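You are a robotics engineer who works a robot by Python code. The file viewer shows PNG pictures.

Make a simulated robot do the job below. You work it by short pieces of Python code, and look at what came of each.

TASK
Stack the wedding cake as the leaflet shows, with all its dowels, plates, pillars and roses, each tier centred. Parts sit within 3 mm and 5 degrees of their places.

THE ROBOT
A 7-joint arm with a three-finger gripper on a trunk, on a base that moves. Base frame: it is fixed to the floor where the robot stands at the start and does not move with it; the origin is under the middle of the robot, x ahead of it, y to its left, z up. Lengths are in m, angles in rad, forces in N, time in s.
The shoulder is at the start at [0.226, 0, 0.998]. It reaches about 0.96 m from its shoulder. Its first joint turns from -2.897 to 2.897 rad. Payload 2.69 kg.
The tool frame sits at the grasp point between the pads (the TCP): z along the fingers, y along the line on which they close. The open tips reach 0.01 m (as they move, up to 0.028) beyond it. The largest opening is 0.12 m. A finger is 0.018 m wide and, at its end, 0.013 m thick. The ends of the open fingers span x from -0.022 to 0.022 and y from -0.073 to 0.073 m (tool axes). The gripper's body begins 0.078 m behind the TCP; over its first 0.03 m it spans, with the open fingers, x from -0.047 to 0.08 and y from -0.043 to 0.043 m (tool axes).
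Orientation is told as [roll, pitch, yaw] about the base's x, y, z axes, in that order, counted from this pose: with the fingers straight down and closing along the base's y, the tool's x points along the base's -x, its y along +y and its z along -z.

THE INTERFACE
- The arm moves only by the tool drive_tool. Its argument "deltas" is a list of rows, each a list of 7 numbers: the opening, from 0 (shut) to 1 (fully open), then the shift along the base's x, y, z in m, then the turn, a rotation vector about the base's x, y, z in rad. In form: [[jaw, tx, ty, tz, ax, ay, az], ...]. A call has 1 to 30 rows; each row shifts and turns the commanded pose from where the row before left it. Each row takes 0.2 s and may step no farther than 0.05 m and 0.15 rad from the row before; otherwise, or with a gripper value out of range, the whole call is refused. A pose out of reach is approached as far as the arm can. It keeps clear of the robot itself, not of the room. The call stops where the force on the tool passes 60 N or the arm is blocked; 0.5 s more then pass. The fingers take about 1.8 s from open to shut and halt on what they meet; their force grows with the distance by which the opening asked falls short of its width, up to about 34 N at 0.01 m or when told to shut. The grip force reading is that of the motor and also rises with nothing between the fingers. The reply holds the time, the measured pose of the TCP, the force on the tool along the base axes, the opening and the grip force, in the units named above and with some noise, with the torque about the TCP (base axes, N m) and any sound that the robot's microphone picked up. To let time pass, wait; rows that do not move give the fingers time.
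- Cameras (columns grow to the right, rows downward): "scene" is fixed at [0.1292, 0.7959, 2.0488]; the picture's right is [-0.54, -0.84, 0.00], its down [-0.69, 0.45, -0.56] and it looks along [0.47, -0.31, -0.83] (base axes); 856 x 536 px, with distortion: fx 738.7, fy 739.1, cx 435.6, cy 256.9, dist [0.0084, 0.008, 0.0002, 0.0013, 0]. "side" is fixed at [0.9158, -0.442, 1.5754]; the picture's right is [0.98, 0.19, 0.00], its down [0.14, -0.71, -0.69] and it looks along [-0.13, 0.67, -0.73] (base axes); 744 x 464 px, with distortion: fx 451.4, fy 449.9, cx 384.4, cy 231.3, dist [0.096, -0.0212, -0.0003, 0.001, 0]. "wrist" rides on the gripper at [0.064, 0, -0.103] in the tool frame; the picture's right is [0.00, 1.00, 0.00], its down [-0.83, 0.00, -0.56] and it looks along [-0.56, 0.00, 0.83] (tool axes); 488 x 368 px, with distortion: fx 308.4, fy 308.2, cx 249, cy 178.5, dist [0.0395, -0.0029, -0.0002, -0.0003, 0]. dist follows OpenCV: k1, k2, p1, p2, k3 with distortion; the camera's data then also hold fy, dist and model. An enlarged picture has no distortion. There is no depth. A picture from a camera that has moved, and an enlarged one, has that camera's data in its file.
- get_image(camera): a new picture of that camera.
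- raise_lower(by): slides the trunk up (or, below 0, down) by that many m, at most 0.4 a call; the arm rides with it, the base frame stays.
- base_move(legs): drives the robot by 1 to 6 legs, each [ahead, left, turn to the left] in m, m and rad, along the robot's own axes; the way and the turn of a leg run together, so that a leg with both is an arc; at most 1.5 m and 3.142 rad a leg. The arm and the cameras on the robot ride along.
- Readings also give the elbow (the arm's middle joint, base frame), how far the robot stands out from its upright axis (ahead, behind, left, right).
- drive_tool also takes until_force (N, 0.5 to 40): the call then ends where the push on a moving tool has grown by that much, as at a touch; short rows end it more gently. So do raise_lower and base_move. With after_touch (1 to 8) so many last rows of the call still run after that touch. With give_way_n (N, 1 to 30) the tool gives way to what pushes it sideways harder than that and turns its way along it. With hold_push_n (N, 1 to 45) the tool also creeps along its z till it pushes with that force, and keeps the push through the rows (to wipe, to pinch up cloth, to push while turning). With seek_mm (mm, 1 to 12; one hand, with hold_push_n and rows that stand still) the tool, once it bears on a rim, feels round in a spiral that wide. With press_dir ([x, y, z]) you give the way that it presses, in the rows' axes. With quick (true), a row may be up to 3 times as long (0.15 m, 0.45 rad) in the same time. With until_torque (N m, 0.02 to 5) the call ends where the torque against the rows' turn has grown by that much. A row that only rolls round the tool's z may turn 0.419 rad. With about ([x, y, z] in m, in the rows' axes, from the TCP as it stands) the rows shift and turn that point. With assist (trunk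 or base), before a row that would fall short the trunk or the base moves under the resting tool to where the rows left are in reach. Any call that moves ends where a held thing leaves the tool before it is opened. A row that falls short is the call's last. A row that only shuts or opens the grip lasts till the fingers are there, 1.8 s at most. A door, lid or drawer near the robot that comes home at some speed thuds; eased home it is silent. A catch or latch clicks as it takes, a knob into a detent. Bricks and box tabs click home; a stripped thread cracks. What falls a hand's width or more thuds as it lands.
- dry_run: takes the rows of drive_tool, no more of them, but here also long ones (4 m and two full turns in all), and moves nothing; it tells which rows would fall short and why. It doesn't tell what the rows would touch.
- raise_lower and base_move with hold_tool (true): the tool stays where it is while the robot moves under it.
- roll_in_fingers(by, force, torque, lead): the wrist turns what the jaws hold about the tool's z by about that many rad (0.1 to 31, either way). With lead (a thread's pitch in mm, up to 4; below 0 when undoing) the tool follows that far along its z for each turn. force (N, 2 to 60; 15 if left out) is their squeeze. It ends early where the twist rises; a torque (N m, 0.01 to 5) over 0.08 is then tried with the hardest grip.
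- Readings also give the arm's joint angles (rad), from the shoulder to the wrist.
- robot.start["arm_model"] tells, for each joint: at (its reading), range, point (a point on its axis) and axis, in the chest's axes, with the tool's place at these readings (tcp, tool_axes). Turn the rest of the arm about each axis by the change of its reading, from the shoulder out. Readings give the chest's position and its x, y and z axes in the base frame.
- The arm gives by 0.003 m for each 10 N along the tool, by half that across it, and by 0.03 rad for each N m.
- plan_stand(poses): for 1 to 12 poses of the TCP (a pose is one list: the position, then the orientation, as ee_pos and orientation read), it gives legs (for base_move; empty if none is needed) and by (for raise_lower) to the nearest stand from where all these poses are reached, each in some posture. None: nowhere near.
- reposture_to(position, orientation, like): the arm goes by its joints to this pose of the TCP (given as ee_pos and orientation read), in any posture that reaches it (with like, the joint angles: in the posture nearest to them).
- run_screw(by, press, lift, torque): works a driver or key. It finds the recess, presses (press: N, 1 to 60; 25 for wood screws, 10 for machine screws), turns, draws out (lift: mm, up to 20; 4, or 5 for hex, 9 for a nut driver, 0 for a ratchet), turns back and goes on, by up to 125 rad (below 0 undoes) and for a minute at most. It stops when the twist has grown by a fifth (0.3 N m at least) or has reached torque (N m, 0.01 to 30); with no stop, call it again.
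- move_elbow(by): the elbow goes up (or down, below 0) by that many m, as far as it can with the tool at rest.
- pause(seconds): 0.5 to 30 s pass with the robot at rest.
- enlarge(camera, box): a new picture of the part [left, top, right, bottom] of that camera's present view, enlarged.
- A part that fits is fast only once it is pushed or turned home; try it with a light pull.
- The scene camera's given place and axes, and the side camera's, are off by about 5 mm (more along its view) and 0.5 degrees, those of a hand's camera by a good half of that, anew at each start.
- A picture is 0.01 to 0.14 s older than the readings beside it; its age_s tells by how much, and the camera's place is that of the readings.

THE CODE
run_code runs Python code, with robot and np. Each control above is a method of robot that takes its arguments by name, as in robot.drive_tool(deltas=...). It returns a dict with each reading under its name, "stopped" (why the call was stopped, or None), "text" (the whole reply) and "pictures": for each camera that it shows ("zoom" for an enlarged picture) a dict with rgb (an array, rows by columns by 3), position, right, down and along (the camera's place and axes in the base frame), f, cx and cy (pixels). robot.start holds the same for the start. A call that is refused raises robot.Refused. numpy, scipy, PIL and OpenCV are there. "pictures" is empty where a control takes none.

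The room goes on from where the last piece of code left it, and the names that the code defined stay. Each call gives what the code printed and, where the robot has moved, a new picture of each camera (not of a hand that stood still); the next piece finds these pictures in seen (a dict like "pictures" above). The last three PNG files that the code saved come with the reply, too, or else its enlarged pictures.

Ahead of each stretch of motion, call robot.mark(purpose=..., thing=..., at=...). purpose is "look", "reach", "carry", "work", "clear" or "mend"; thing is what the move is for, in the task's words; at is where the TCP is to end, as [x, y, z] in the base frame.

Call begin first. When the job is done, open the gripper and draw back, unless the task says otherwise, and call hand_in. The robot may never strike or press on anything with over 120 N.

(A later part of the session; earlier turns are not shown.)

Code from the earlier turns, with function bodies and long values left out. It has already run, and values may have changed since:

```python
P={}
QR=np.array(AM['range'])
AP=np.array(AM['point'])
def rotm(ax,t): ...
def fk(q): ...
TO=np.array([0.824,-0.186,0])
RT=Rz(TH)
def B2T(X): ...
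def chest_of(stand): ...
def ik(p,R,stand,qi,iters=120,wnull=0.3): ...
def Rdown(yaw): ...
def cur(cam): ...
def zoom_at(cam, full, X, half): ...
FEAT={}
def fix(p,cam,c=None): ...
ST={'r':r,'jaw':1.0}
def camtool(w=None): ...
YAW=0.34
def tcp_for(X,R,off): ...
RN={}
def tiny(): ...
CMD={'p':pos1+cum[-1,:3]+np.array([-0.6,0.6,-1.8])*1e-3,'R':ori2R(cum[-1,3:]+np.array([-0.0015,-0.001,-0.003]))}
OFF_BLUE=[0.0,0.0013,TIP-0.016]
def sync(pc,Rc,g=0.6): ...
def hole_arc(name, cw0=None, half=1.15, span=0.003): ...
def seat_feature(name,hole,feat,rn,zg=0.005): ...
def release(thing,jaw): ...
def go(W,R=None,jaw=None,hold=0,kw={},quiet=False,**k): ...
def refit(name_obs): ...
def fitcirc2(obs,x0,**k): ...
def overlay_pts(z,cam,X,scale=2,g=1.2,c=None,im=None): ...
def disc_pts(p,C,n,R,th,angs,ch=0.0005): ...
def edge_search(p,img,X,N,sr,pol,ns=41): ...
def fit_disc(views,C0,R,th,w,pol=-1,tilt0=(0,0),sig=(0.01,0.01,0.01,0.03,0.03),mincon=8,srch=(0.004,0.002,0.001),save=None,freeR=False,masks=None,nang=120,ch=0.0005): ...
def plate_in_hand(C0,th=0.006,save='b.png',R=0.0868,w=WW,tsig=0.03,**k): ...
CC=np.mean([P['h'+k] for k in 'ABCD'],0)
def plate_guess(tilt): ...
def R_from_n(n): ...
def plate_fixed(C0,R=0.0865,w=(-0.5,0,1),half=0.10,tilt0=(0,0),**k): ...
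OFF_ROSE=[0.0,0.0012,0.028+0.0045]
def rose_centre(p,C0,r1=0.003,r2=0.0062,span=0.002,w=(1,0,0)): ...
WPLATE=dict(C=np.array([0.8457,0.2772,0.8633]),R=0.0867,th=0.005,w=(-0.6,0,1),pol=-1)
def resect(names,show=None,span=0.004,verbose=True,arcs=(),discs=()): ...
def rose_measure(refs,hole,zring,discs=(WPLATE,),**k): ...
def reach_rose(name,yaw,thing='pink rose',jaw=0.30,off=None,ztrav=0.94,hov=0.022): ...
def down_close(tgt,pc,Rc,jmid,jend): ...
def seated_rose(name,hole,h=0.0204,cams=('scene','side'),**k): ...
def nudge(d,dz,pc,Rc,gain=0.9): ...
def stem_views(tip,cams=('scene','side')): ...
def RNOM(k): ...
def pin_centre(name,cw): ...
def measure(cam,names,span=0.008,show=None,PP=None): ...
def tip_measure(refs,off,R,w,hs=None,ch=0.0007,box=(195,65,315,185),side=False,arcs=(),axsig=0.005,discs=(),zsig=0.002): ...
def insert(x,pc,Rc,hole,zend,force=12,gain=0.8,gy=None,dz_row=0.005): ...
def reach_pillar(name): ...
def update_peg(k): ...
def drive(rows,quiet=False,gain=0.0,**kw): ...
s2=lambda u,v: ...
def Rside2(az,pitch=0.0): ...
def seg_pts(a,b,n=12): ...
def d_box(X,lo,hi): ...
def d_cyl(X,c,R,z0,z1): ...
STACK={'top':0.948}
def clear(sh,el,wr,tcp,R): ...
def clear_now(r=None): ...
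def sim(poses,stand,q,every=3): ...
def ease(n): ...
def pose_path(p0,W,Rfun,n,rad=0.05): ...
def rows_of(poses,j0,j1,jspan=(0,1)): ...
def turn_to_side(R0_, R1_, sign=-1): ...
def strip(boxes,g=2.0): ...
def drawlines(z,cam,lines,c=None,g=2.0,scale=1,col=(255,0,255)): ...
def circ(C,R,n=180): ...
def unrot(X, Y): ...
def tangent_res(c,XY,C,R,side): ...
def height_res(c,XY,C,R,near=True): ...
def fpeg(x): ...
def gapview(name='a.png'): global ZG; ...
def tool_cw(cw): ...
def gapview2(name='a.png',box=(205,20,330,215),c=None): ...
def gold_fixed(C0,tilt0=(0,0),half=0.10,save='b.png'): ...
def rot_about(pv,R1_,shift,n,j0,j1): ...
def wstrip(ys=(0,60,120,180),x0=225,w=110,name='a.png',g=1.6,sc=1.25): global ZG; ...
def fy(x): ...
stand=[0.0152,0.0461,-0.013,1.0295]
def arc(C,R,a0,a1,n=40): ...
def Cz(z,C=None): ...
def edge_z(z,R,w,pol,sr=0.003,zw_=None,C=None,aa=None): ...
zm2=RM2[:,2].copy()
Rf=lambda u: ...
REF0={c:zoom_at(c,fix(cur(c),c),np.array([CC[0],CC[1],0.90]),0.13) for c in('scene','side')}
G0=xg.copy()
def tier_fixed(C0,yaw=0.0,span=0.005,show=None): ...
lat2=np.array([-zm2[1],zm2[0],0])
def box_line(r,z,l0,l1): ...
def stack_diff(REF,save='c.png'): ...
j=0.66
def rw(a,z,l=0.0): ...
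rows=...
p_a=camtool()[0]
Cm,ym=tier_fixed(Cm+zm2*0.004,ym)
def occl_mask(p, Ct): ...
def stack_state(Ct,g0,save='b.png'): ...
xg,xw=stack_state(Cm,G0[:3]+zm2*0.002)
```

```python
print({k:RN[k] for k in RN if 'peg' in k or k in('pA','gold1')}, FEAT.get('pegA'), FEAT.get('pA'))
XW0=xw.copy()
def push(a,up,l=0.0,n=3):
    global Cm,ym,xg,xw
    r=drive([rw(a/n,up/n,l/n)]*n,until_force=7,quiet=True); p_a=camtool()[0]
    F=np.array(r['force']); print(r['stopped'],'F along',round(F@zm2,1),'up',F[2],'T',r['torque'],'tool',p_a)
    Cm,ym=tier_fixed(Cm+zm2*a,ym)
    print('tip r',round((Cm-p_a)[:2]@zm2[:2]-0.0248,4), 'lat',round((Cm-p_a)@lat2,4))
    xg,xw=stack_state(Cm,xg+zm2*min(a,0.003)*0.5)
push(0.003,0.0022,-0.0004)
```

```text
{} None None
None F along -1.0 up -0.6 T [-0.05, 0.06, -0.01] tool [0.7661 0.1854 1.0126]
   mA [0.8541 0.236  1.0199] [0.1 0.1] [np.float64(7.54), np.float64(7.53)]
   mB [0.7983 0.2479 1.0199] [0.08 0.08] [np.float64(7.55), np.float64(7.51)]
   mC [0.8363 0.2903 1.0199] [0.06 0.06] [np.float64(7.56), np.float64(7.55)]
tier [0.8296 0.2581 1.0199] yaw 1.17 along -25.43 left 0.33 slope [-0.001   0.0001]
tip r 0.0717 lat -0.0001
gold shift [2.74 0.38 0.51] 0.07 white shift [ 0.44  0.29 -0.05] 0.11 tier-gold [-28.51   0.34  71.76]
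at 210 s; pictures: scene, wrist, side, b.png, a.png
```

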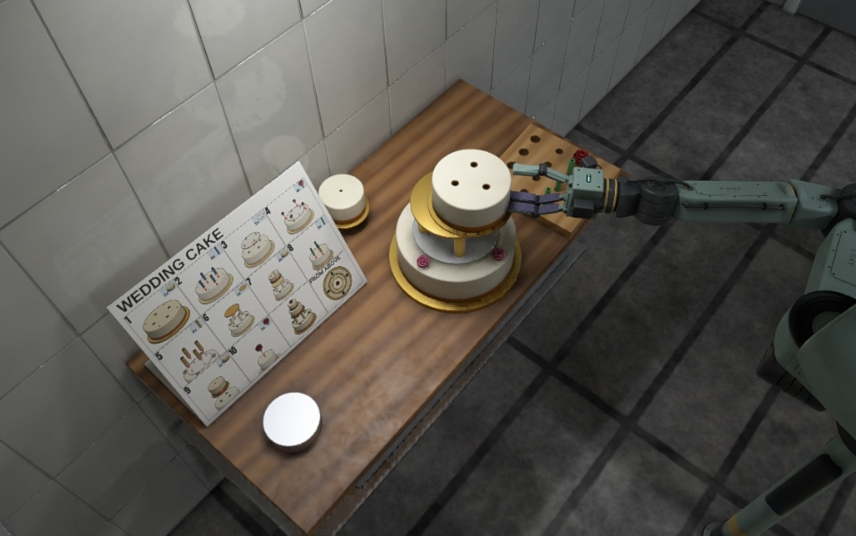

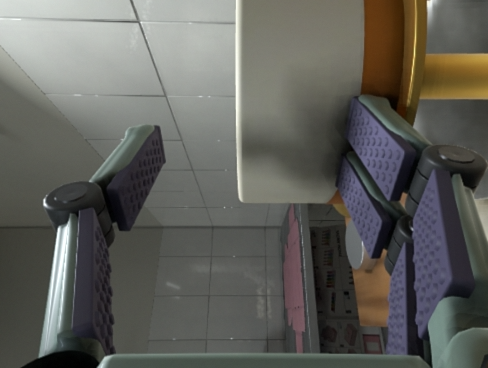

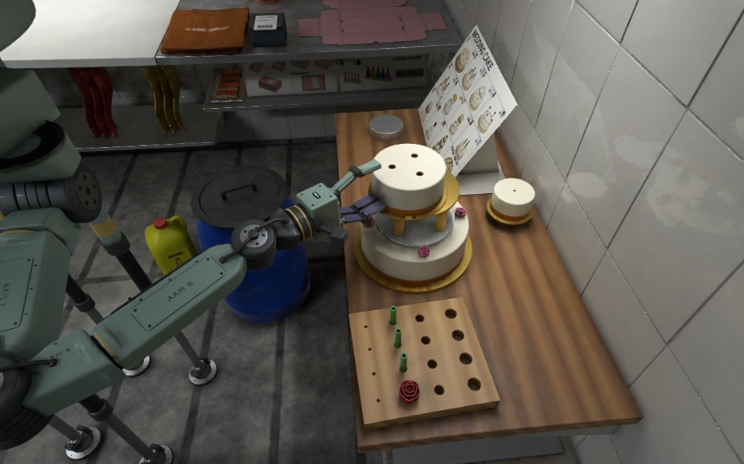

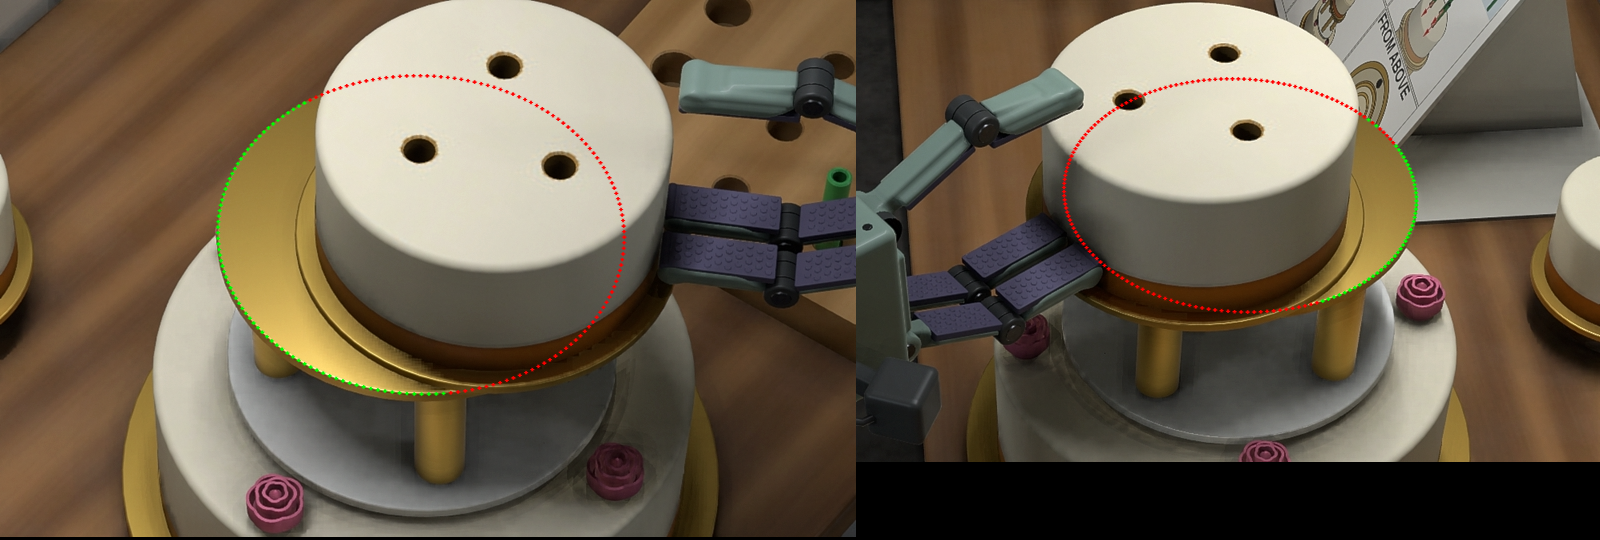

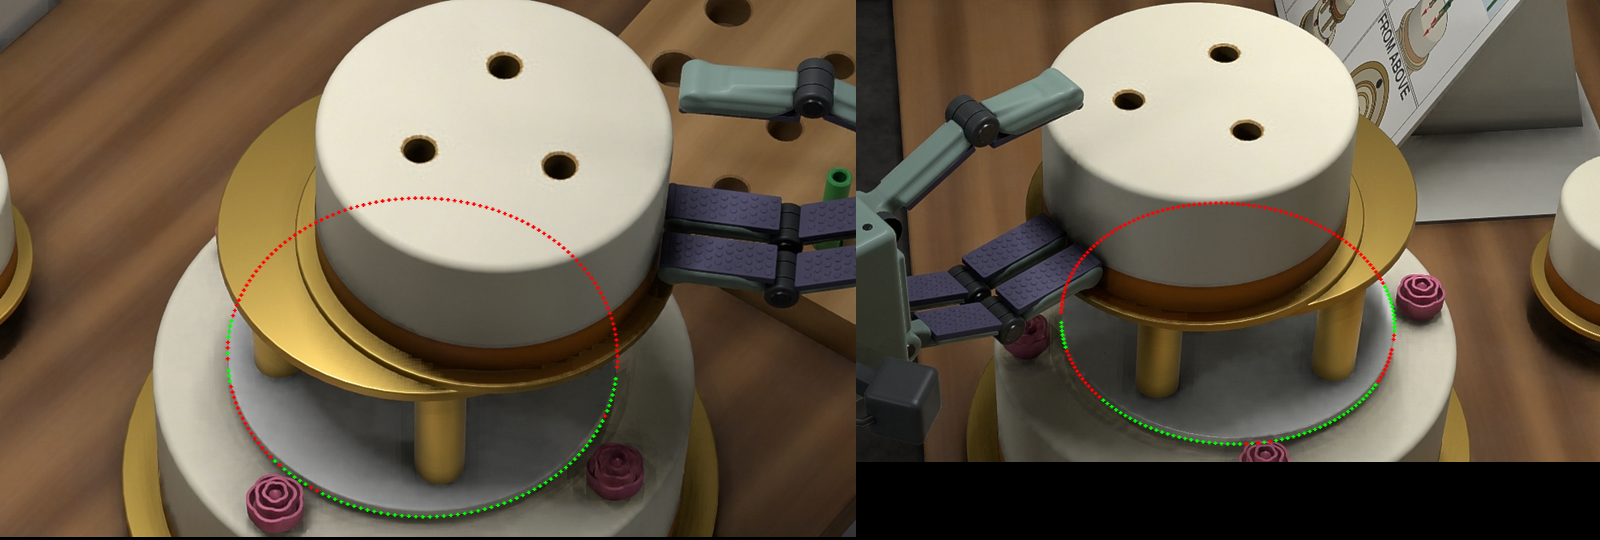

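```python
push(0.022,0.007,-0.0004,n=8)
```

```text
None F along -1.0 up -0.9 T [-0.06, 0.05, 0.04] tool [0.7809 0.2013 1.0197]
   mA [0.8687 0.2526 1.0196] [0.09 0.09] [np.float64(7.54), np.float64(7.55)]
   mB [0.8127 0.2632 1.0197] [0.08 0.08] [np.float64(7.54), np.float64(7.53)]
   mC [0.8498 0.3064 1.0197] [0.06 0.06] [np.float64(7.55), np.float64(7.57)]
tier [0.8437 0.2741 1.0196] yaw 2.39 along -4.08 left 0.15 slope [-0.0002  0.0018]
tip r 0.0713 lat 0.0004
gold shift [2.12 0.32 0.21] 0.06 white shift [ 0.5   0.15 -0.08] 0.15 tier-gold [-6.55  0.22 71.79]
at 212 s; pictures: scene, wrist, side, b.png, a.png
```

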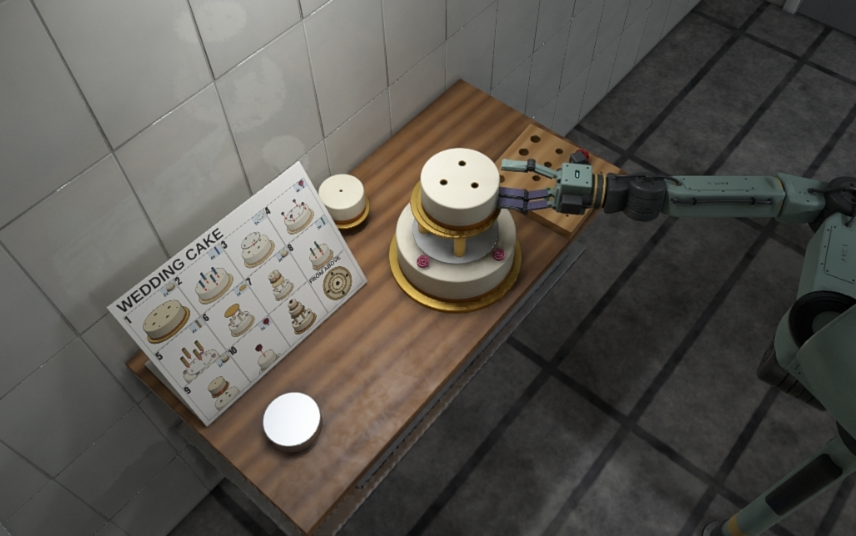

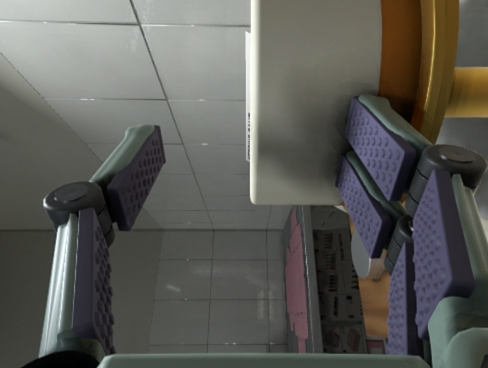

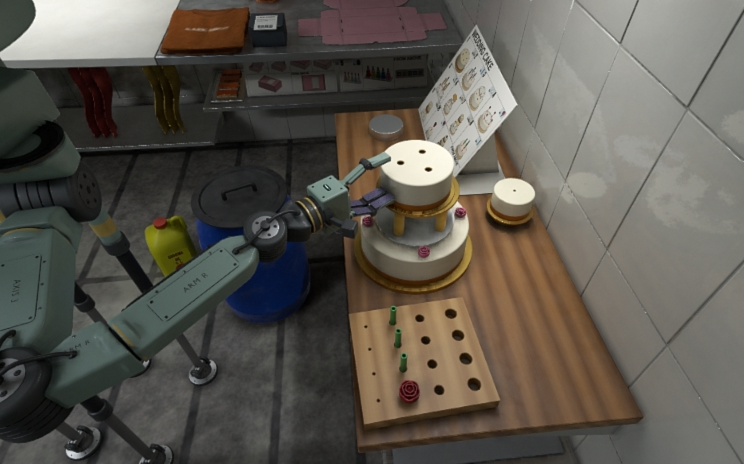

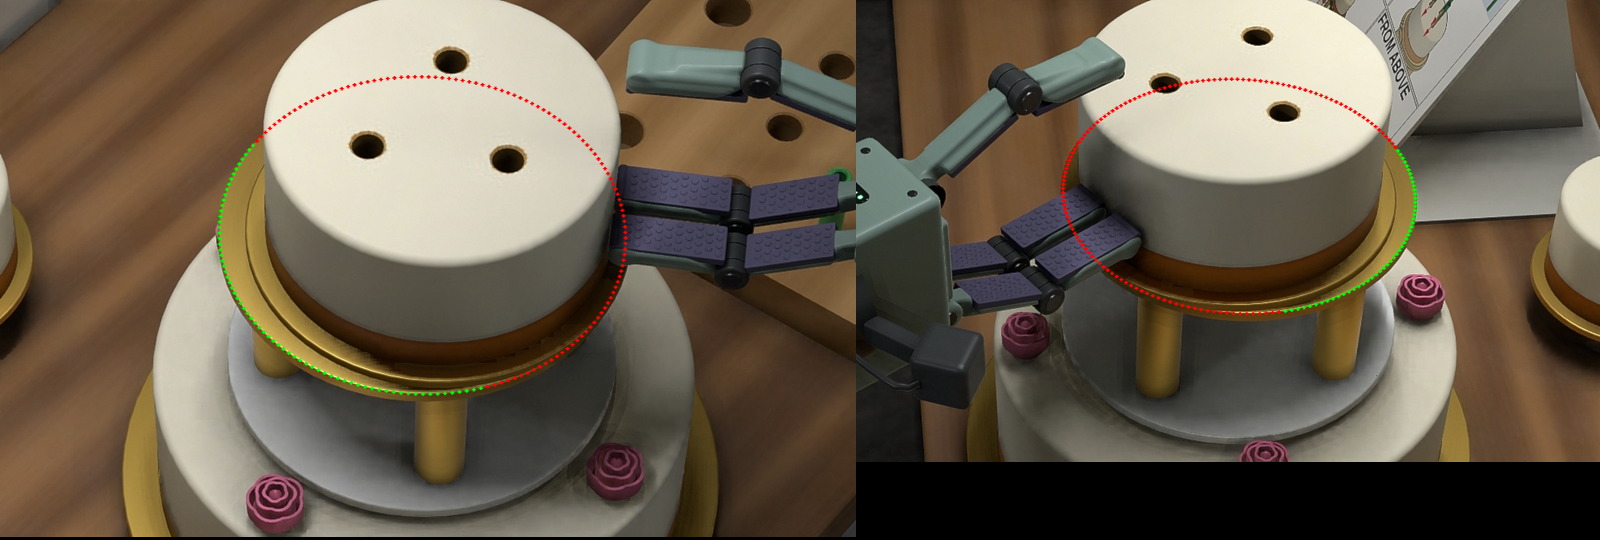

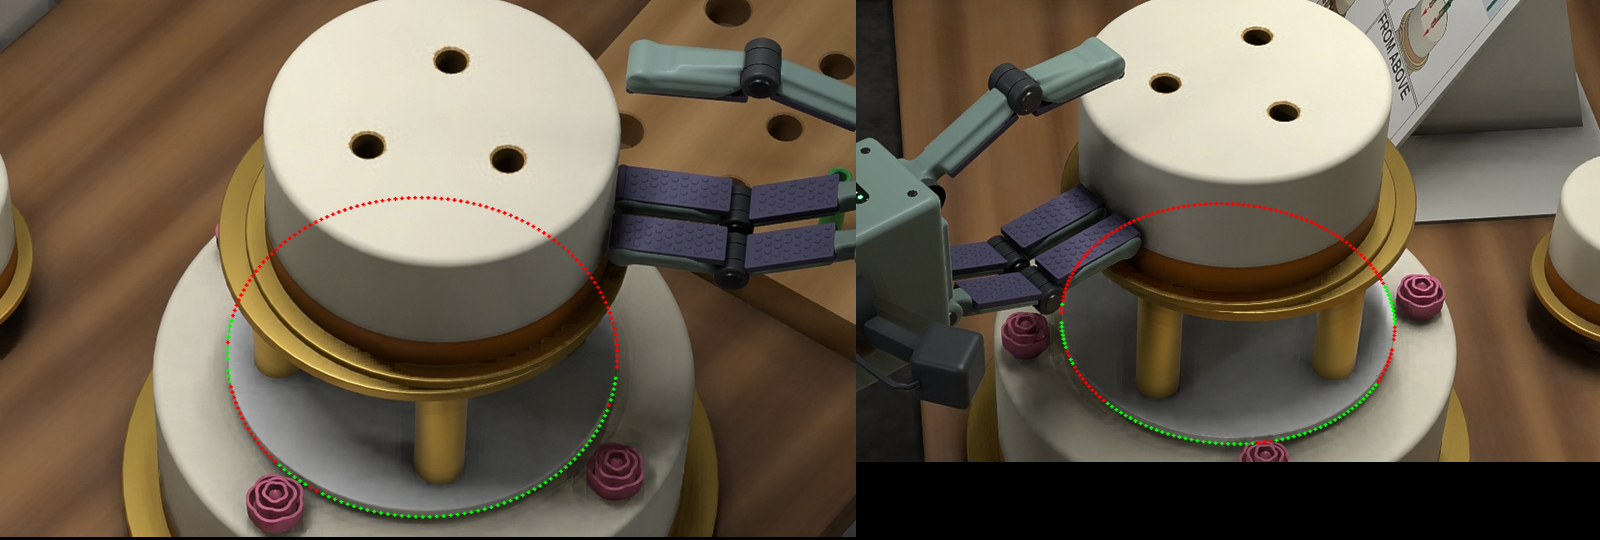

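```python
push(0.0054,0.002,0.0,n=3); tiny()
```

```text
None F along -1.6 up -0.1 T [-0.05, 0.03, 0.0] tool [0.7843 0.2057 1.0212]
   mA [0.8721 0.2574 1.0195] [0.1 0.1] [np.float64(7.56), np.float64(7.53)]
   mB [0.8161 0.2679 1.0197] [0.05 0.05] [np.float64(7.54), np.float64(7.55)]
   mC [0.8531 0.3112 1.0196] [0.04 0.04] [np.float64(7.55), np.float64(7.56)]
tier [0.8471 0.2788 1.0196] yaw 2.57 along 1.73 left 0.76 slope [-0.001   0.0025]
tip r 0.0716 lat 0.0008
gold shift [2.   0.44 0.06] 0.09 white shift [ 0.61  0.43 -0.06] 0.12 tier-gold [-0.62  0.71 71.89]
at 213 s; pictures: scene, wrist, side, b.png, a.png, t.png
```

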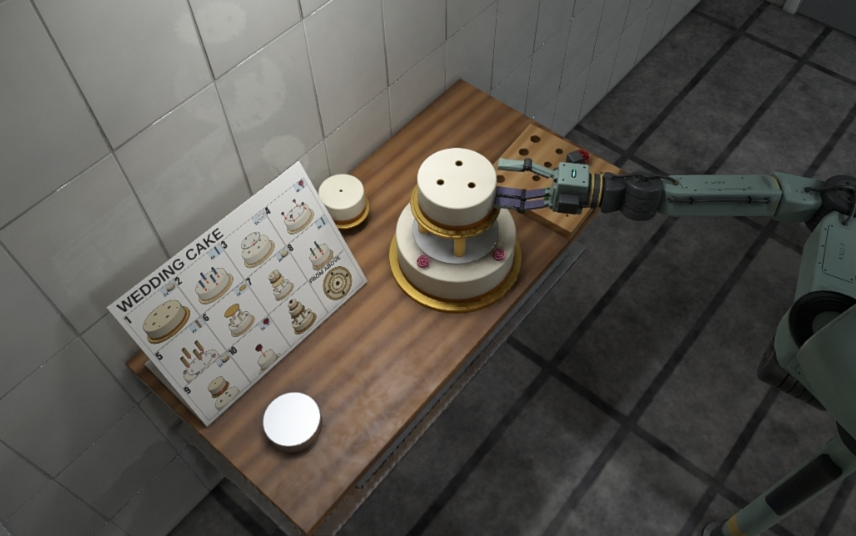

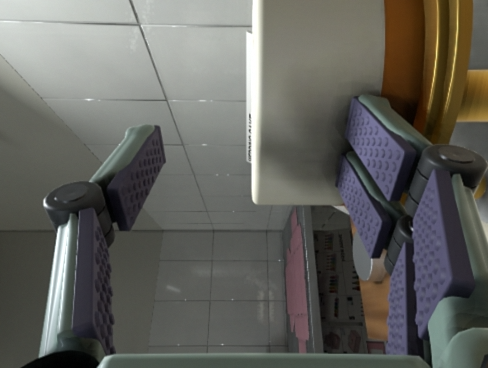

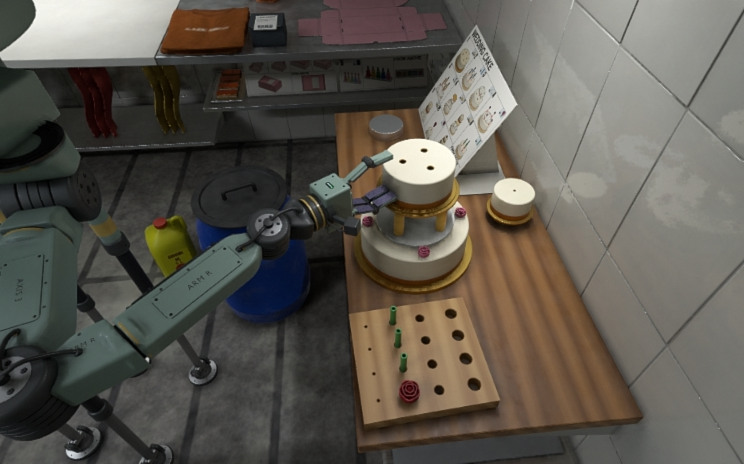

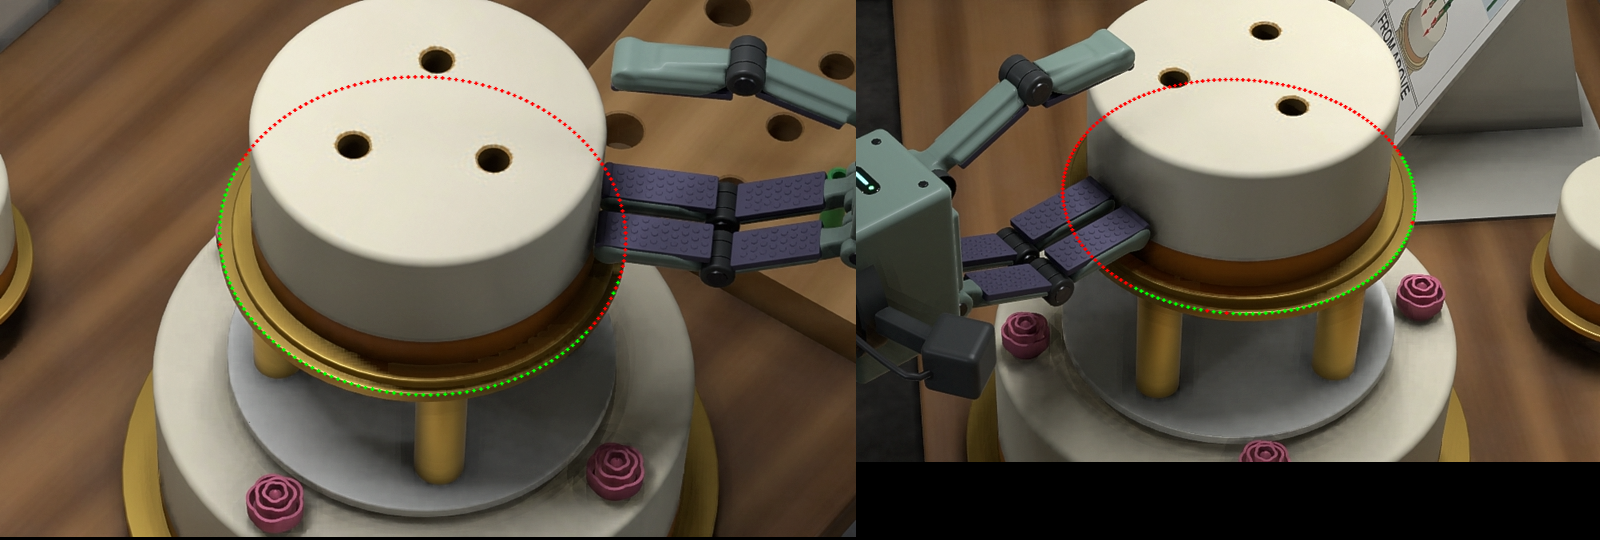

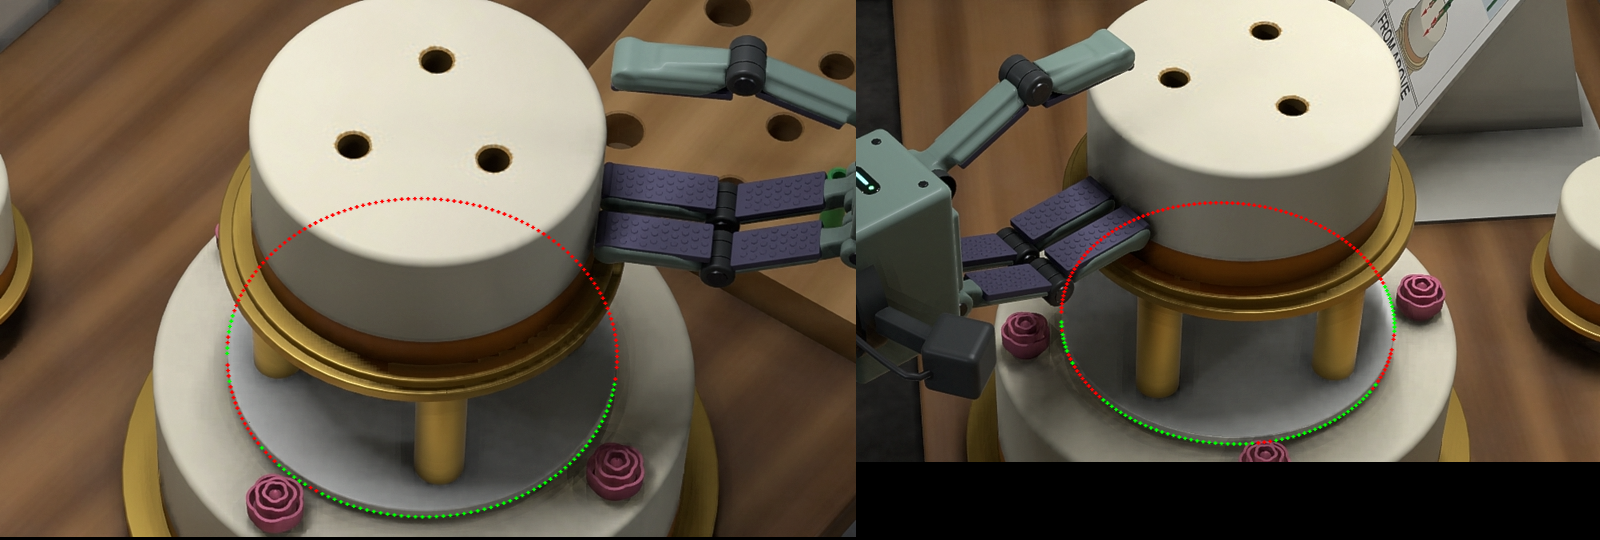

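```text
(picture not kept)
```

```python
robot.mark(purpose='clear',thing='middle tier',at=list(map(float,CMD['p']-zm2*0.022)))
r=drive([rw(-0.0012,-0.0002),rw(-0.0018,-0.0002),rw(-0.005,0),rw(-0.009,0),rw(-0.005,0)])
Cm,ym=tier_fixed(Cm,ym); xg,xw=stack_state(Cm,xg); stack_diff(REF0)
print('gold-CC',np.round((xg-CC)[:2]*1e3,2),'tier-CC',np.round((Cm-CC)[:2]*1e3,2),'white-CC',np.round((xw-CC)[:2]*1e3,2))
```

```text
stopped: None | time=214.5 ee_pos=[0.7707, 0.1892, 1.0211] force=[0.5, 0.0, 0.1] torque=[-0.01, -0.03, 0.0] finger_gap=0.0796 finger_force=0.0 joint angles=[1.196, 1.489, -1.559, 2.243, 0.264, -0.188, -0.33]
   err [-0.9 -0.  -0.1] [-0.5 -2.4 -2.1]
   mA [0.8717 0.2567 1.0195] [0.12 0.12] [np.float64(7.55), np.float64(7.54)]
   mB [0.8156 0.2674 1.0196] [0.06 0.06] [np.float64(7.54), np.float64(7.53)]
   mC [0.8527 0.3106 1.0196] [0.05 0.05] [np.float64(7.54), np.float64(7.58)]
tier [0.8467 0.2782 1.0195] yaw 2.43 along 1.0 left 0.67 slope [-0.0003  0.002 ]
gold shift [ 1.35  0.45 -0.03] 0.07 white shift [ 0.27  0.32 -0.07] 0.11 tier-gold [-0.7   0.61 71.92]
gold-CC [1.61 1.35] tier-CC [0.69 1.23] white-CC [0.69 0.28]
at 215 s; pictures: scene, wrist, side, b.png, a.png, c.png
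```

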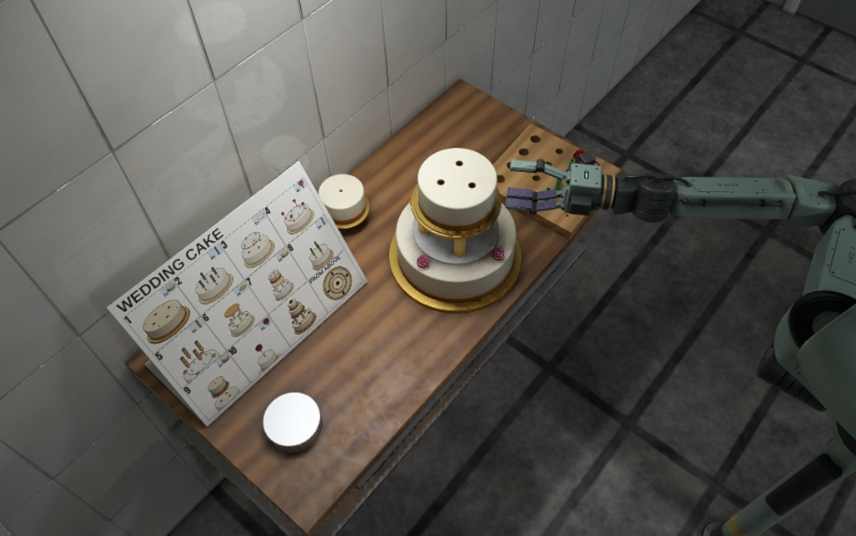

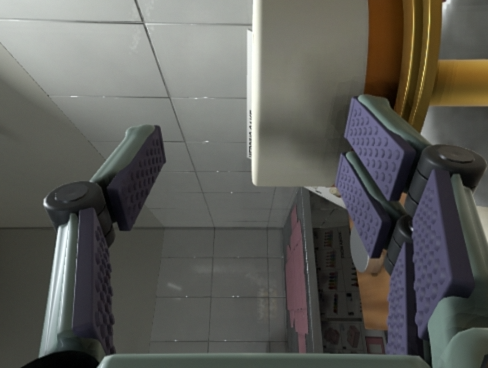

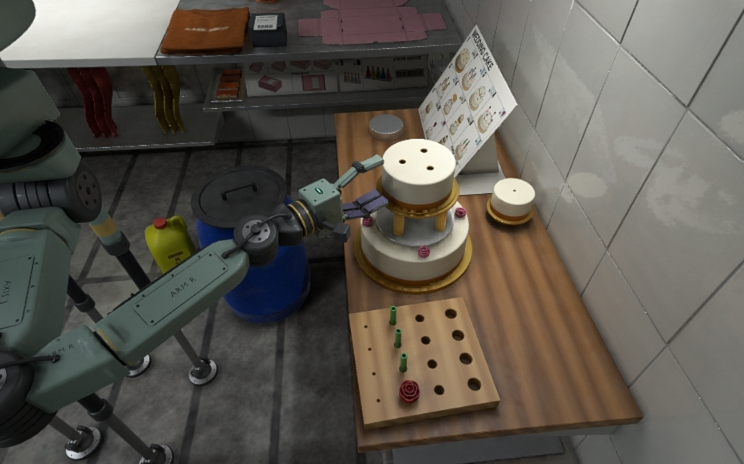

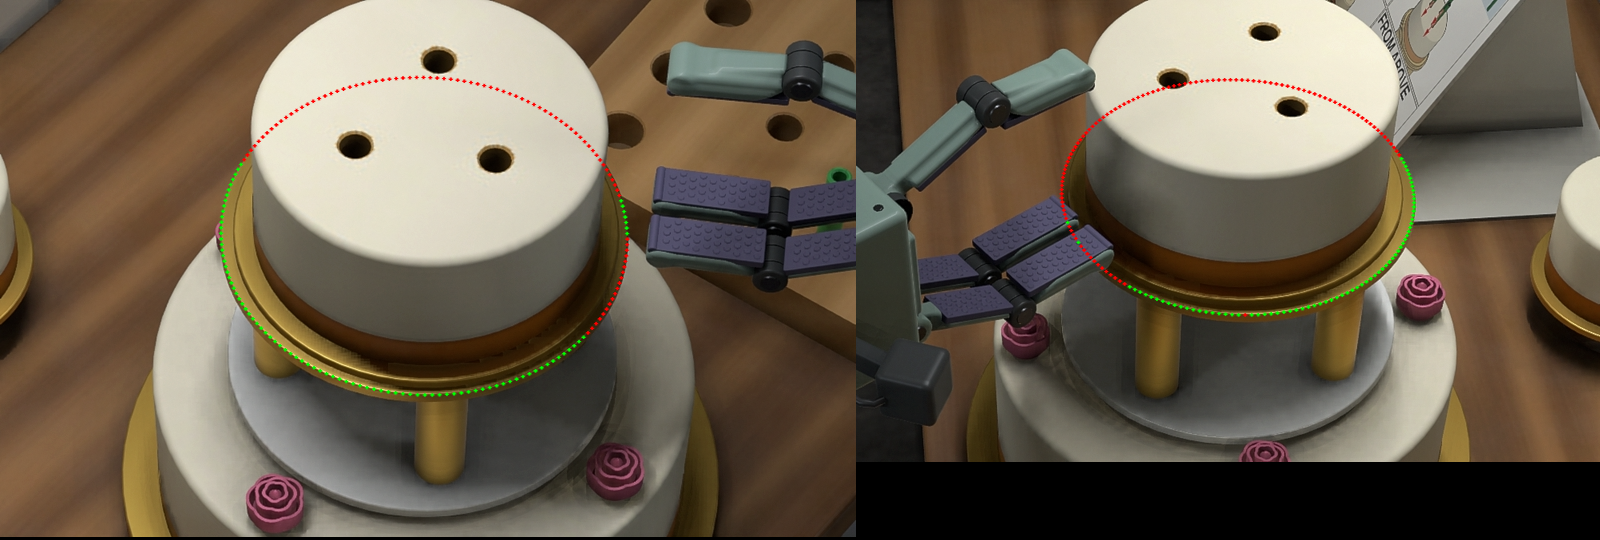

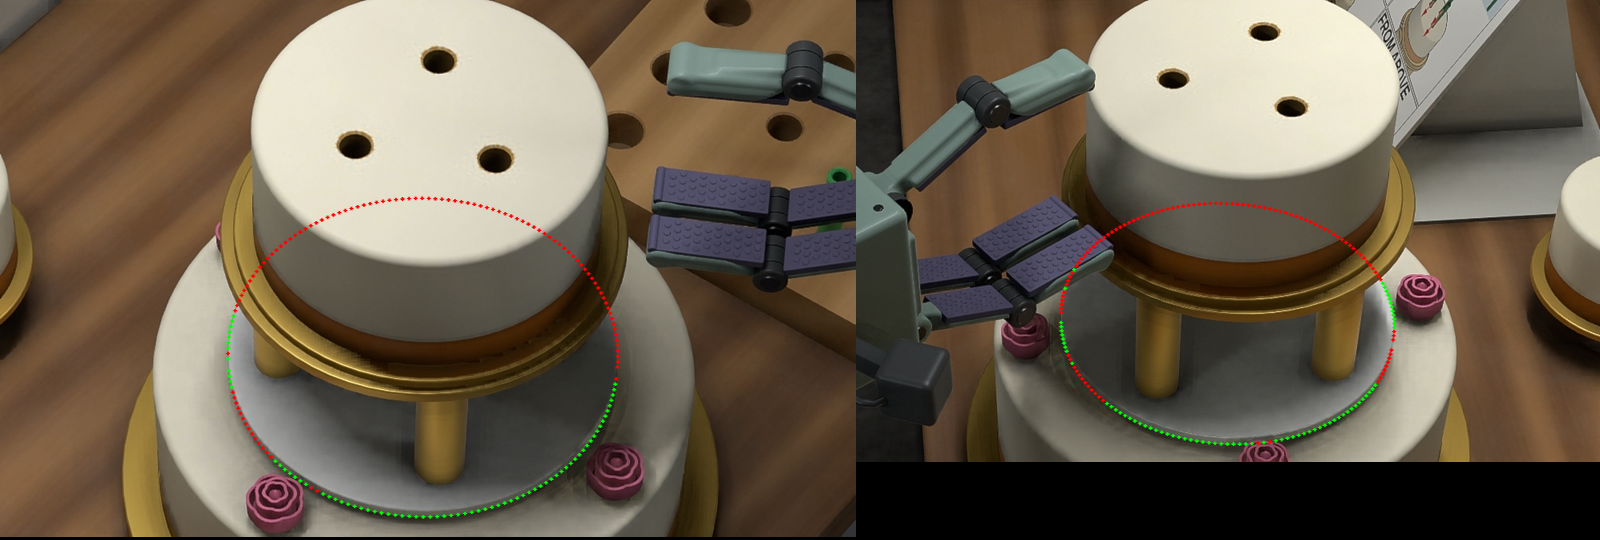

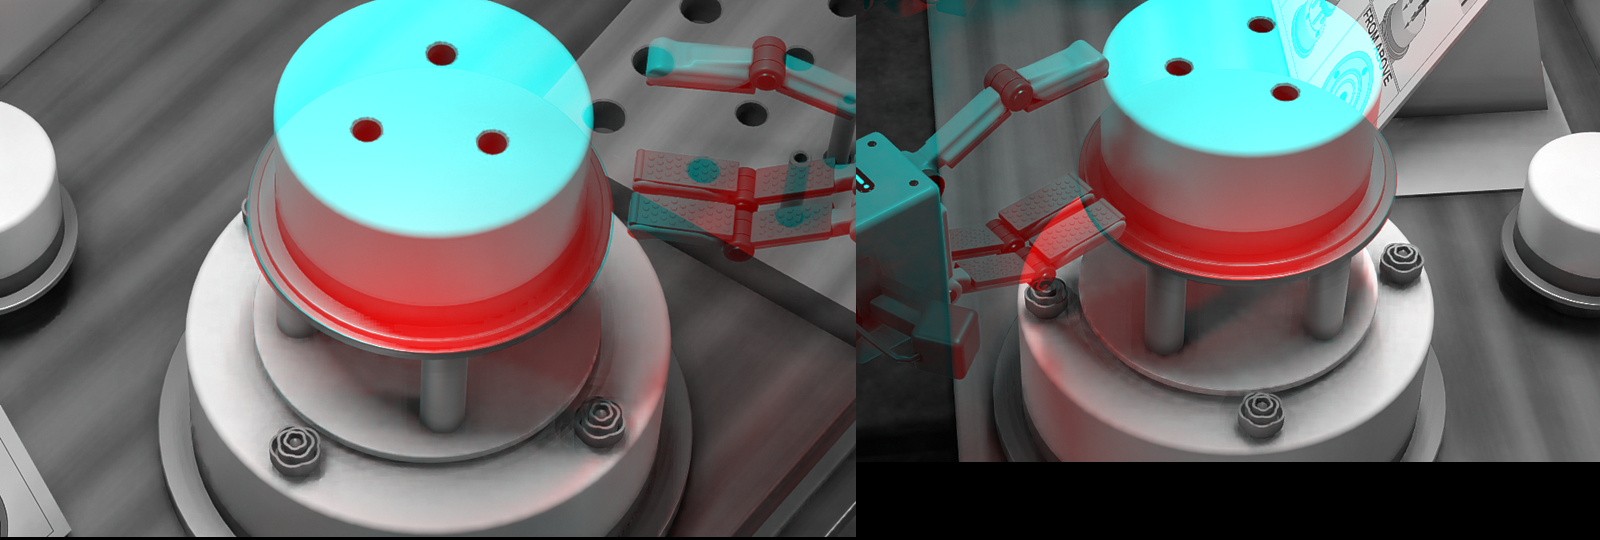

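```python
MT=Cm.copy(); GOLD=xg.copy(); STACK['top']=1.025
REF1={c:zoom_at(c,fix(cur(c),c),np.array([CC[0],CC[1],0.90]),0.13) for c in('scene','side')}
print(AP,QR,OFF_BLUE,OFF_ROSE,YAW)
print(robot.start['arm_model'])
tiny()
```

```text
[[ 0.1     0.      0.1   ]
 [ 0.1     0.      0.    ]
 [ 0.1797 -0.0644  0.0341]
 [ 0.3758 -0.1899  0.1369]
 [ 0.3875 -0.0908  0.2044]
 [ 0.3539  0.1311  0.3021]
 [ 0.3539  0.1311  0.2321]] [[-2.8623  2.8623]
 [-1.1519  2.1642]
 [-2.5656  2.5656]
 [ 0.0349  2.5656]
 [-2.8623  2.8623]
 [-2.0071  2.0071]
 [-3.002   3.002 ]] [0.0, 0.0013, 0.009499999999999998] [0.0, 0.0012, 0.0325] 0.34
{'at': [0.67928, 1.89229, -0.80739, 2.1122, -0.84474, 1.98147, -1.42122], 'range': [[-2.86234, 2.86234], [-1.15192, 2.16421], [-2.56563, 2.56563], [0.03491, 2.56563], [-2.86234, 2.86234], [-2.00713, 2.00713], [-3.00197, 3.00197]], 'point': [[0.1, 0.0, 0.1], [0.1, 0.0, 0.0], [0.1797, -0.0644, 0.0341], [0.3758, -0.1899, 0.1369], [0.3875, -0.0908, 0.2044], [0.3539, 0.1311, 0.3021], [0.3539, 0.1311, 0.2321]], 'axis': [[0.0, 0.0, -1.0], [-0.6282, -0.778, 0.0], [0.7382, -0.5961, 0.316], [-0.612, -0.3944, 0.6855], [-0.137, 0.9065, 0.3993], [-0.9888, -0.1494, -0.0002], [0.0002, 0.0001, -1.0]], 'slides': [False, False, False, False, False, False, False], 'tcp': [0.3539, 0.1312, 0.0667], 'tool_axes': [[-1.0, -0.0003, -0.0002], [-0.0003, 1.0, 0.0001], [0.0002, 0.0001, -1.0]]}
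at 215 s; pictures: t.png
```

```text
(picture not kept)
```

```python
standB=[0.304,0.068,-0.013,1.03]
dB=np.array([standB[0]-0.015,standB[1]-0.0464,0])
RDn=Rdown(YAW)
g1=tcp_for(P['green1'],RDn,OFF_BLUE); pre=g1-dB+[0,0,0.055]
print(pre, B2T(pre))
p=CMD['p']; q_now=np.array(ST['r']['joint angles'])
for sign in(1,-1):
    Rf0=turn_to_side(CMD['R'],RDn,sign)
    Rf=lambda u:Rf0(np.clip((u-0.08)/0.87,0,1))
    poses=pose_path(p,[p-zm2*0.10+[0,0,-0.005],pre],Rf,20,rad=0.08)
    q1=sim(poses,stand,q_now,every=4)
```

```text
[0.5486 0.0223 0.9023] [-0.1995  0.2818  0.9023]
tilt 1.5707963267948966 roll 2.0902623310201243
0 0.0 [ 1.19  1.49 -1.56  2.25  0.26 -0.2  -0.33] el [-0.43  0.04  1.  ] (('wrist', 'stack'), 0.092)
4 0.0 [ 1.36  1.76 -1.57  2.34  0.52 -0.11 -0.15] el [-0.49  0.04  1.1 ] (('wrist', 'stack'), 0.144)
8 0.0442 [ 1.56  2.15 -1.53  2.37 -0.    0.18  1.23] el [-0.54  0.1   1.23] (('wrist', 'stack'), 0.194)
12 0.0 [ 1.55  2.1  -1.33  2.37 -1.    0.74  2.77] el [-0.54  0.09  1.22] (('wrist', 'stack'), 0.218)
16 0.0957 [ 1.55  2.15 -1.36  2.38 -0.84  0.89  2.99] el [-0.54  0.1   1.23] (('wrist', 'stack'), 0.228)
20 0.2049 [ 1.68  2.15 -1.32  2.48 -0.74  0.82  2.99] el [-0.57  0.11  1.24] (('wrist', 'stack'), 0.244)
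tilt 1.5707963267948966 roll -4.192922976159462
0 0.0 [ 1.19  1.49 -1.56  2.25  0.26 -0.2  -0.33] el [-0.43  0.04  1.  ] (('wrist', 'stack'), 0.092)
4 0.0001 [ 1.36  1.8  -1.58  2.34  0.18 -0.1  -0.47] el [-0.49  0.04  1.11] (('wrist', 'stack'), 0.144)
8 0.014 [ 1.55  2.15 -1.49  2.37 -0.53  0.21 -0.52] el [-0.54  0.1   1.23] (('wrist', 'stack'), 0.194)
12 0.0 [ 1.47  1.83 -1.24  2.37 -1.22  0.99 -0.88] el [-0.52  0.05  1.13] (('wrist', 'stack'), 0.218)
16 0.0 [ 1.33  1.76 -1.22  2.37 -1.23  1.45 -1.81] el [-0.48  0.04  1.11] (('wrist', 'stack'), 0.228)
20 0.0001 [ 1.3   1.75 -1.27  2.41 -1.23  1.63 -2.34] el [-0.46  0.04  1.1 ] (('wrist', 'stack'), 0.244)
at 215 s; pictures: none, as the robot has not moved
```

```python
def fkw(q,stand):
    c,Rc_=chest_of(stand); t,Rr,pts,_=fk(q); return c+Rc_@t,Rc_@Rr,c+pts@Rc_.T
qa,e,_,_=ik(CMD['p'],CMD['R'],stand,q_now,iters=30,wnull=0.0)
qb,e,_,_=ik(CMD['p']-zm2*0.07+[0,0,-0.01],CMD['R'],stand,qa,iters=30,wnull=0.0); print(np.round(qb,2),e)
qe,e,el,wr=ik(pre,RDn,stand,np.array([1.3,1.75,-1.27,2.41,1.91,-1.63,0.8]),iters=60,wnull=0.05); print(np.round(qe,2),e,el)
def bez(Q,u):
    Q=[np.array(x) for x in Q]
    while len(Q)>1: Q=[a+(b-a)*u for a,b in zip(Q[:-1],Q[1:])]
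    return Q[0]
def joint_poses(Q,stand,n,p0=None,R0=None,p1=None,R1=None):
    out=[fkw(bez(Q,u),stand)[:2] for u in ease(n)]
    if p0 is not None: out[0]=(p0,R0)
    if p1 is not None: out[-1]=(p1,R1)
    return out
qm=qb.copy(); qm[4:]+=(qe[4:]-qa[4:])*0.25
poses=joint_poses([qa,qm,qe],stand,24,CMD['p'],CMD['R'],pre,RDn)
rows=rows_of(poses,ST['jaw'],0.25,jspan=(0.2,0.8)); A=np.array(rows)
print(np.round(np.linalg.norm(A[:,1:4],axis=1),3),np.round(np.linalg.norm(A[:,4:],axis=1),3))
for X,R in poses[::2]: print(np.round(B2T(X),3),'tip r',round(np.linalg.norm((X+R[:,2]*0.025-CC)[:2]),3))
q1=sim(poses,stand,q_now,every=4)
print(robot.dry_run(deltas=rows)['text'])
# later poses from stand B
print('--- stand B')
def Rlean(yaw,t): return Rdown(yaw)@rotm(np.array([0,1.,0]),t)
print(Rlean(0,0.2)[:,2])
for nm,X,R in [('g1',g1,RDn),('g3',tcp_for(P['green3'],RDn,OFF_BLUE),RDn),('g1up',np.r_[g1[:2],1.118],RDn),('mB',P['mB']+[0,0,0.098],RDn),('mC',P['mC']+[0,0,0.098],RDn),('mA',P['mA']+[0,0,0.098],RDn),('top',np.r_[P['top'][:2],0.834],RDn),('topup',np.r_[P['top'][:2],1.0],RDn),('topCC',np.r_[CC[:2],1.10],RDn),('rose',np.r_[CC[:2],1.148],RDn)]:
    q,e,el,wr=ik(X,R,standB,qe,iters=80,wnull=0.1); c,Rc_=chest_of(standB); print(nm,round(e,4),np.round(q,2),np.round(B2T(el),2),clear(c+Rc_@AP[1],el,wr,X,R))
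```

```text
[ 1.42  1.5  -1.6   2.37  0.26 -0.09 -0.34] 2.079582751421852e-07
[ 1.3   1.75 -1.27  2.41  1.92 -1.63  0.8 ] 1.3560708419226986e-05 [ 0.3689 -0.2899  1.1046]
[0.004 0.009 0.011 0.011 0.011 0.011 0.011 0.011 0.011 0.012 0.012 0.013 0.014 0.015 0.016 0.018 0.019 0.021 0.023 0.025 0.027 0.03  0.027 0.012] [0.024 0.062 0.077 0.082 0.086 0.091 0.095 0.1   0.104 0.108 0.112 0.115 0.119 0.122 0.125 0.127 0.13  0.132 0.133 0.135 0.136 0.137 0.117 0.048]
[0.064 0.374 1.021] tip r 0.09
[0.062 0.362 1.015] tip r 0.098
[0.059 0.343 1.004] tip r 0.113
[0.055 0.325 0.993] tip r 0.13
[0.05  0.308 0.98 ] tip r 0.148
[0.041 0.293 0.964] tip r 0.167
[0.028 0.281 0.947] tip r 0.186
[0.008 0.272 0.928] tip r 0.207
[-0.02   0.269  0.91 ] tip r 0.231
[-0.058  0.27   0.896] tip r 0.262
[-0.106  0.274  0.889] tip r 0.302
[-0.162  0.279  0.893] tip r 0.355
[-0.199  0.282  0.902] tip r 0.392
0 0.0 [ 1.19  1.49 -1.56  2.25  0.26 -0.2  -0.33] el [-0.43  0.04  1.  ] (('wrist', 'stack'), 0.092)
4 0.0 [ 1.25  1.5  -1.56  2.29  0.39 -0.29 -0.23] el [-0.45  0.03  1.  ] (('wrist', 'stack'), 0.112)
8 0.0 [ 1.31  1.54 -1.55  2.32  0.59 -0.45 -0.07] el [-0.47  0.03  1.02] (('wrist', 'stack'), 0.133)
12 0.0 [ 1.34  1.6  -1.52  2.35  0.87 -0.65  0.13] el [-0.48  0.03  1.04] (('cam', 'tray'), 0.15)
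16 0.0 [ 1.35  1.67 -1.47  2.38  1.21 -0.91  0.33] el [-0.48  0.03  1.07] (('wrist', 'tray'), 0.174)
20 0.0 [ 1.34  1.73 -1.37  2.4   1.6  -1.26  0.57] el [-0.48  0.04  1.09] (('wrist', 'tray'), 0.203)
24 0.0 [ 1.32  1.84 -1.3   2.41  1.95 -1.55  0.77] el [-0.47  0.05  1.13] (('wrist', 'stack'), 0.244)
every row is in reach
--- stand B
[-0.1987  0.     -0.9801]
g1 0.0 [ 1.3   1.71 -1.44  2.46  1.76 -1.55  0.81] [-0.18 -0.03  1.08] (('wrist', 'greens'), 0.072)
g3 0.0 [ 1.47  1.7  -1.47  2.29  1.74 -1.56  0.48] [-0.24 -0.03  1.08] (('wrist', 'greens'), 0.072)
g1up 0.0 [ 1.26  2.02 -0.86  2.02  2.33 -1.92  0.71] [-0.18  0.01  1.21] (('wrist', 'stack'), 0.202)
mB 0.0 [ 0.51  2.05 -0.96  1.91  2.26 -1.91  1.32] [0.03 0.12 1.21] (('wrist', 'stack'), 0.158)
mC 0.0 [ 0.37  2.06 -1.07  1.75  2.17 -1.91  1.26] [0.06 0.15 1.21] (('wrist', 'stack'), 0.158)
mA 0.0 [ 0.54  2.05 -1.04  1.79  2.2  -1.91  1.15] [0.03 0.11 1.21] (('wrist', 'stack'), 0.157)
top 0.0 [-0.03  1.71 -1.67  1.16  1.74 -1.54  0.82] [0.15 0.26 1.08] (('fore', 'stack'), 0.006)
topup 0.0 [-0.1   1.92 -1.57  0.95  1.86 -1.77  0.73] [0.14 0.29 1.15] (('wrist', 'wall'), 0.016)
topCC 0.0 [ 0.49  2.03 -1.04  1.87  2.19 -1.88  1.25] [0.04 0.12 1.21] (('wrist', 'stack'), 0.14)
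rose 0.0 [ 0.46  2.09 -0.99  1.74  2.24 -1.96  1.23] [0.04 0.13 1.23] (('wrist', 'stack'), 0.188)
at 215 s; pictures: scene, wrist, side
```

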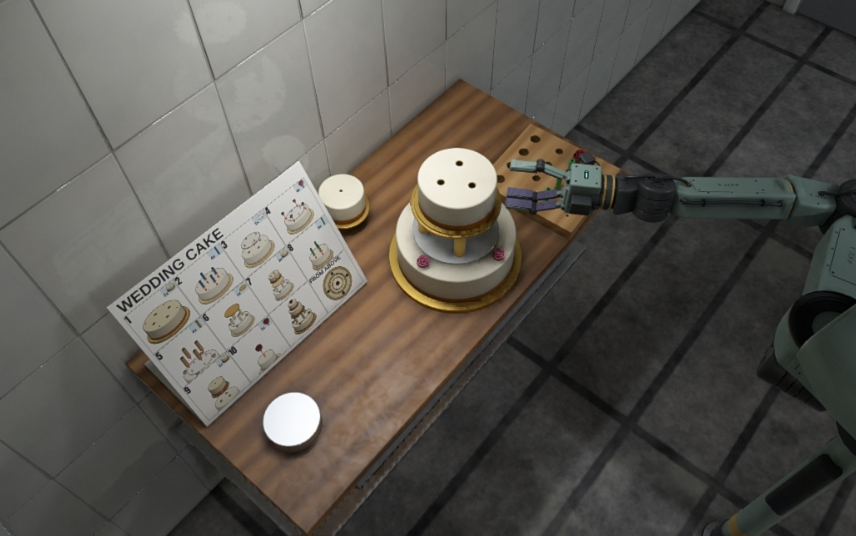

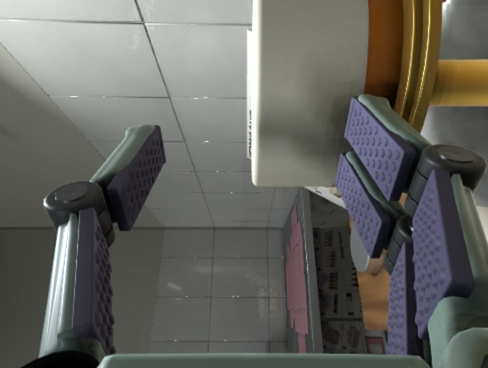

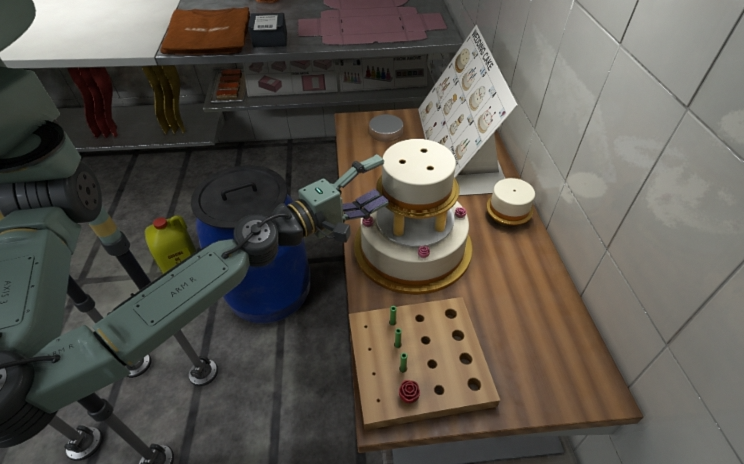

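```python
def finger_pts(X,R,jaw):
    g=jaw*0.06; pts=[]
    for s,xs in((1,(-0.022,0,0.022)),(-1,(-0.009,0.009))):
        for x in xs:
            for y,z in((g,0.028),(g+0.013,0.028),(g+0.022,-0.028)): pts.append(X+R@[x,s*y,z])
    return np.array(pts)
def stack_gap(F):
    T=(F-TO)@RT
    return min(d_cyl(T,(0.161,0.435),0.075,0.76,STACK['top']).min(),d_cyl(T,(0.161,0.435),0.089,0.94,0.953).min(),d_cyl(T,(0.161,0.435),0.124,0.76,0.885).min())
print([round(stack_gap(finger_pts(X,R,w[0])),3) for (X,R),w in zip(poses[1:],rows)])
assert min(stack_gap(finger_pts(X,R,w[0])) for (X,R),w in zip(poses[1:],rows))>0.008
robot.mark(purpose='reach',thing='green dowel',at=list(map(float,g1)))
r=drive(rows); clear_now()
```

```text
[np.float64(0.013), np.float64(0.011), np.float64(0.014), np.float64(0.019), np.float64(0.025), np.float64(0.031), np.float64(0.037), np.float64(0.043), np.float64(0.049), np.float64(0.051), np.float64(0.053), np.float64(0.055), np.float64(0.058), np.float64(0.063), np.float64(0.07), np.float64(0.081), np.float64(0.094), np.float64(0.11), np.float64(0.129), np.float64(0.15), np.float64(0.174), np.float64(0.201), np.float64(0.227), np.float64(0.238)]
stopped: None | time=219.8 ee_pos=[0.5468, 0.0231, 0.9045] force=[0.1, -0.1, -1.1] torque=[0.0, 0.02, 0.01] finger_gap=0.0307 finger_force=0.2 joint angles=[1.34, 1.885, -1.316, 2.402, 1.967, -1.501, 0.738]
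   err [-2.3  1.3  1.7] [ 1.3 -1.6  1.3]
   elbow [-0.484  0.055  1.151] wrist [-0.203  0.282  1.141] clear (('wrist', 'stack'), 0.246)
at 220 s; pictures: scene, wrist, side
```

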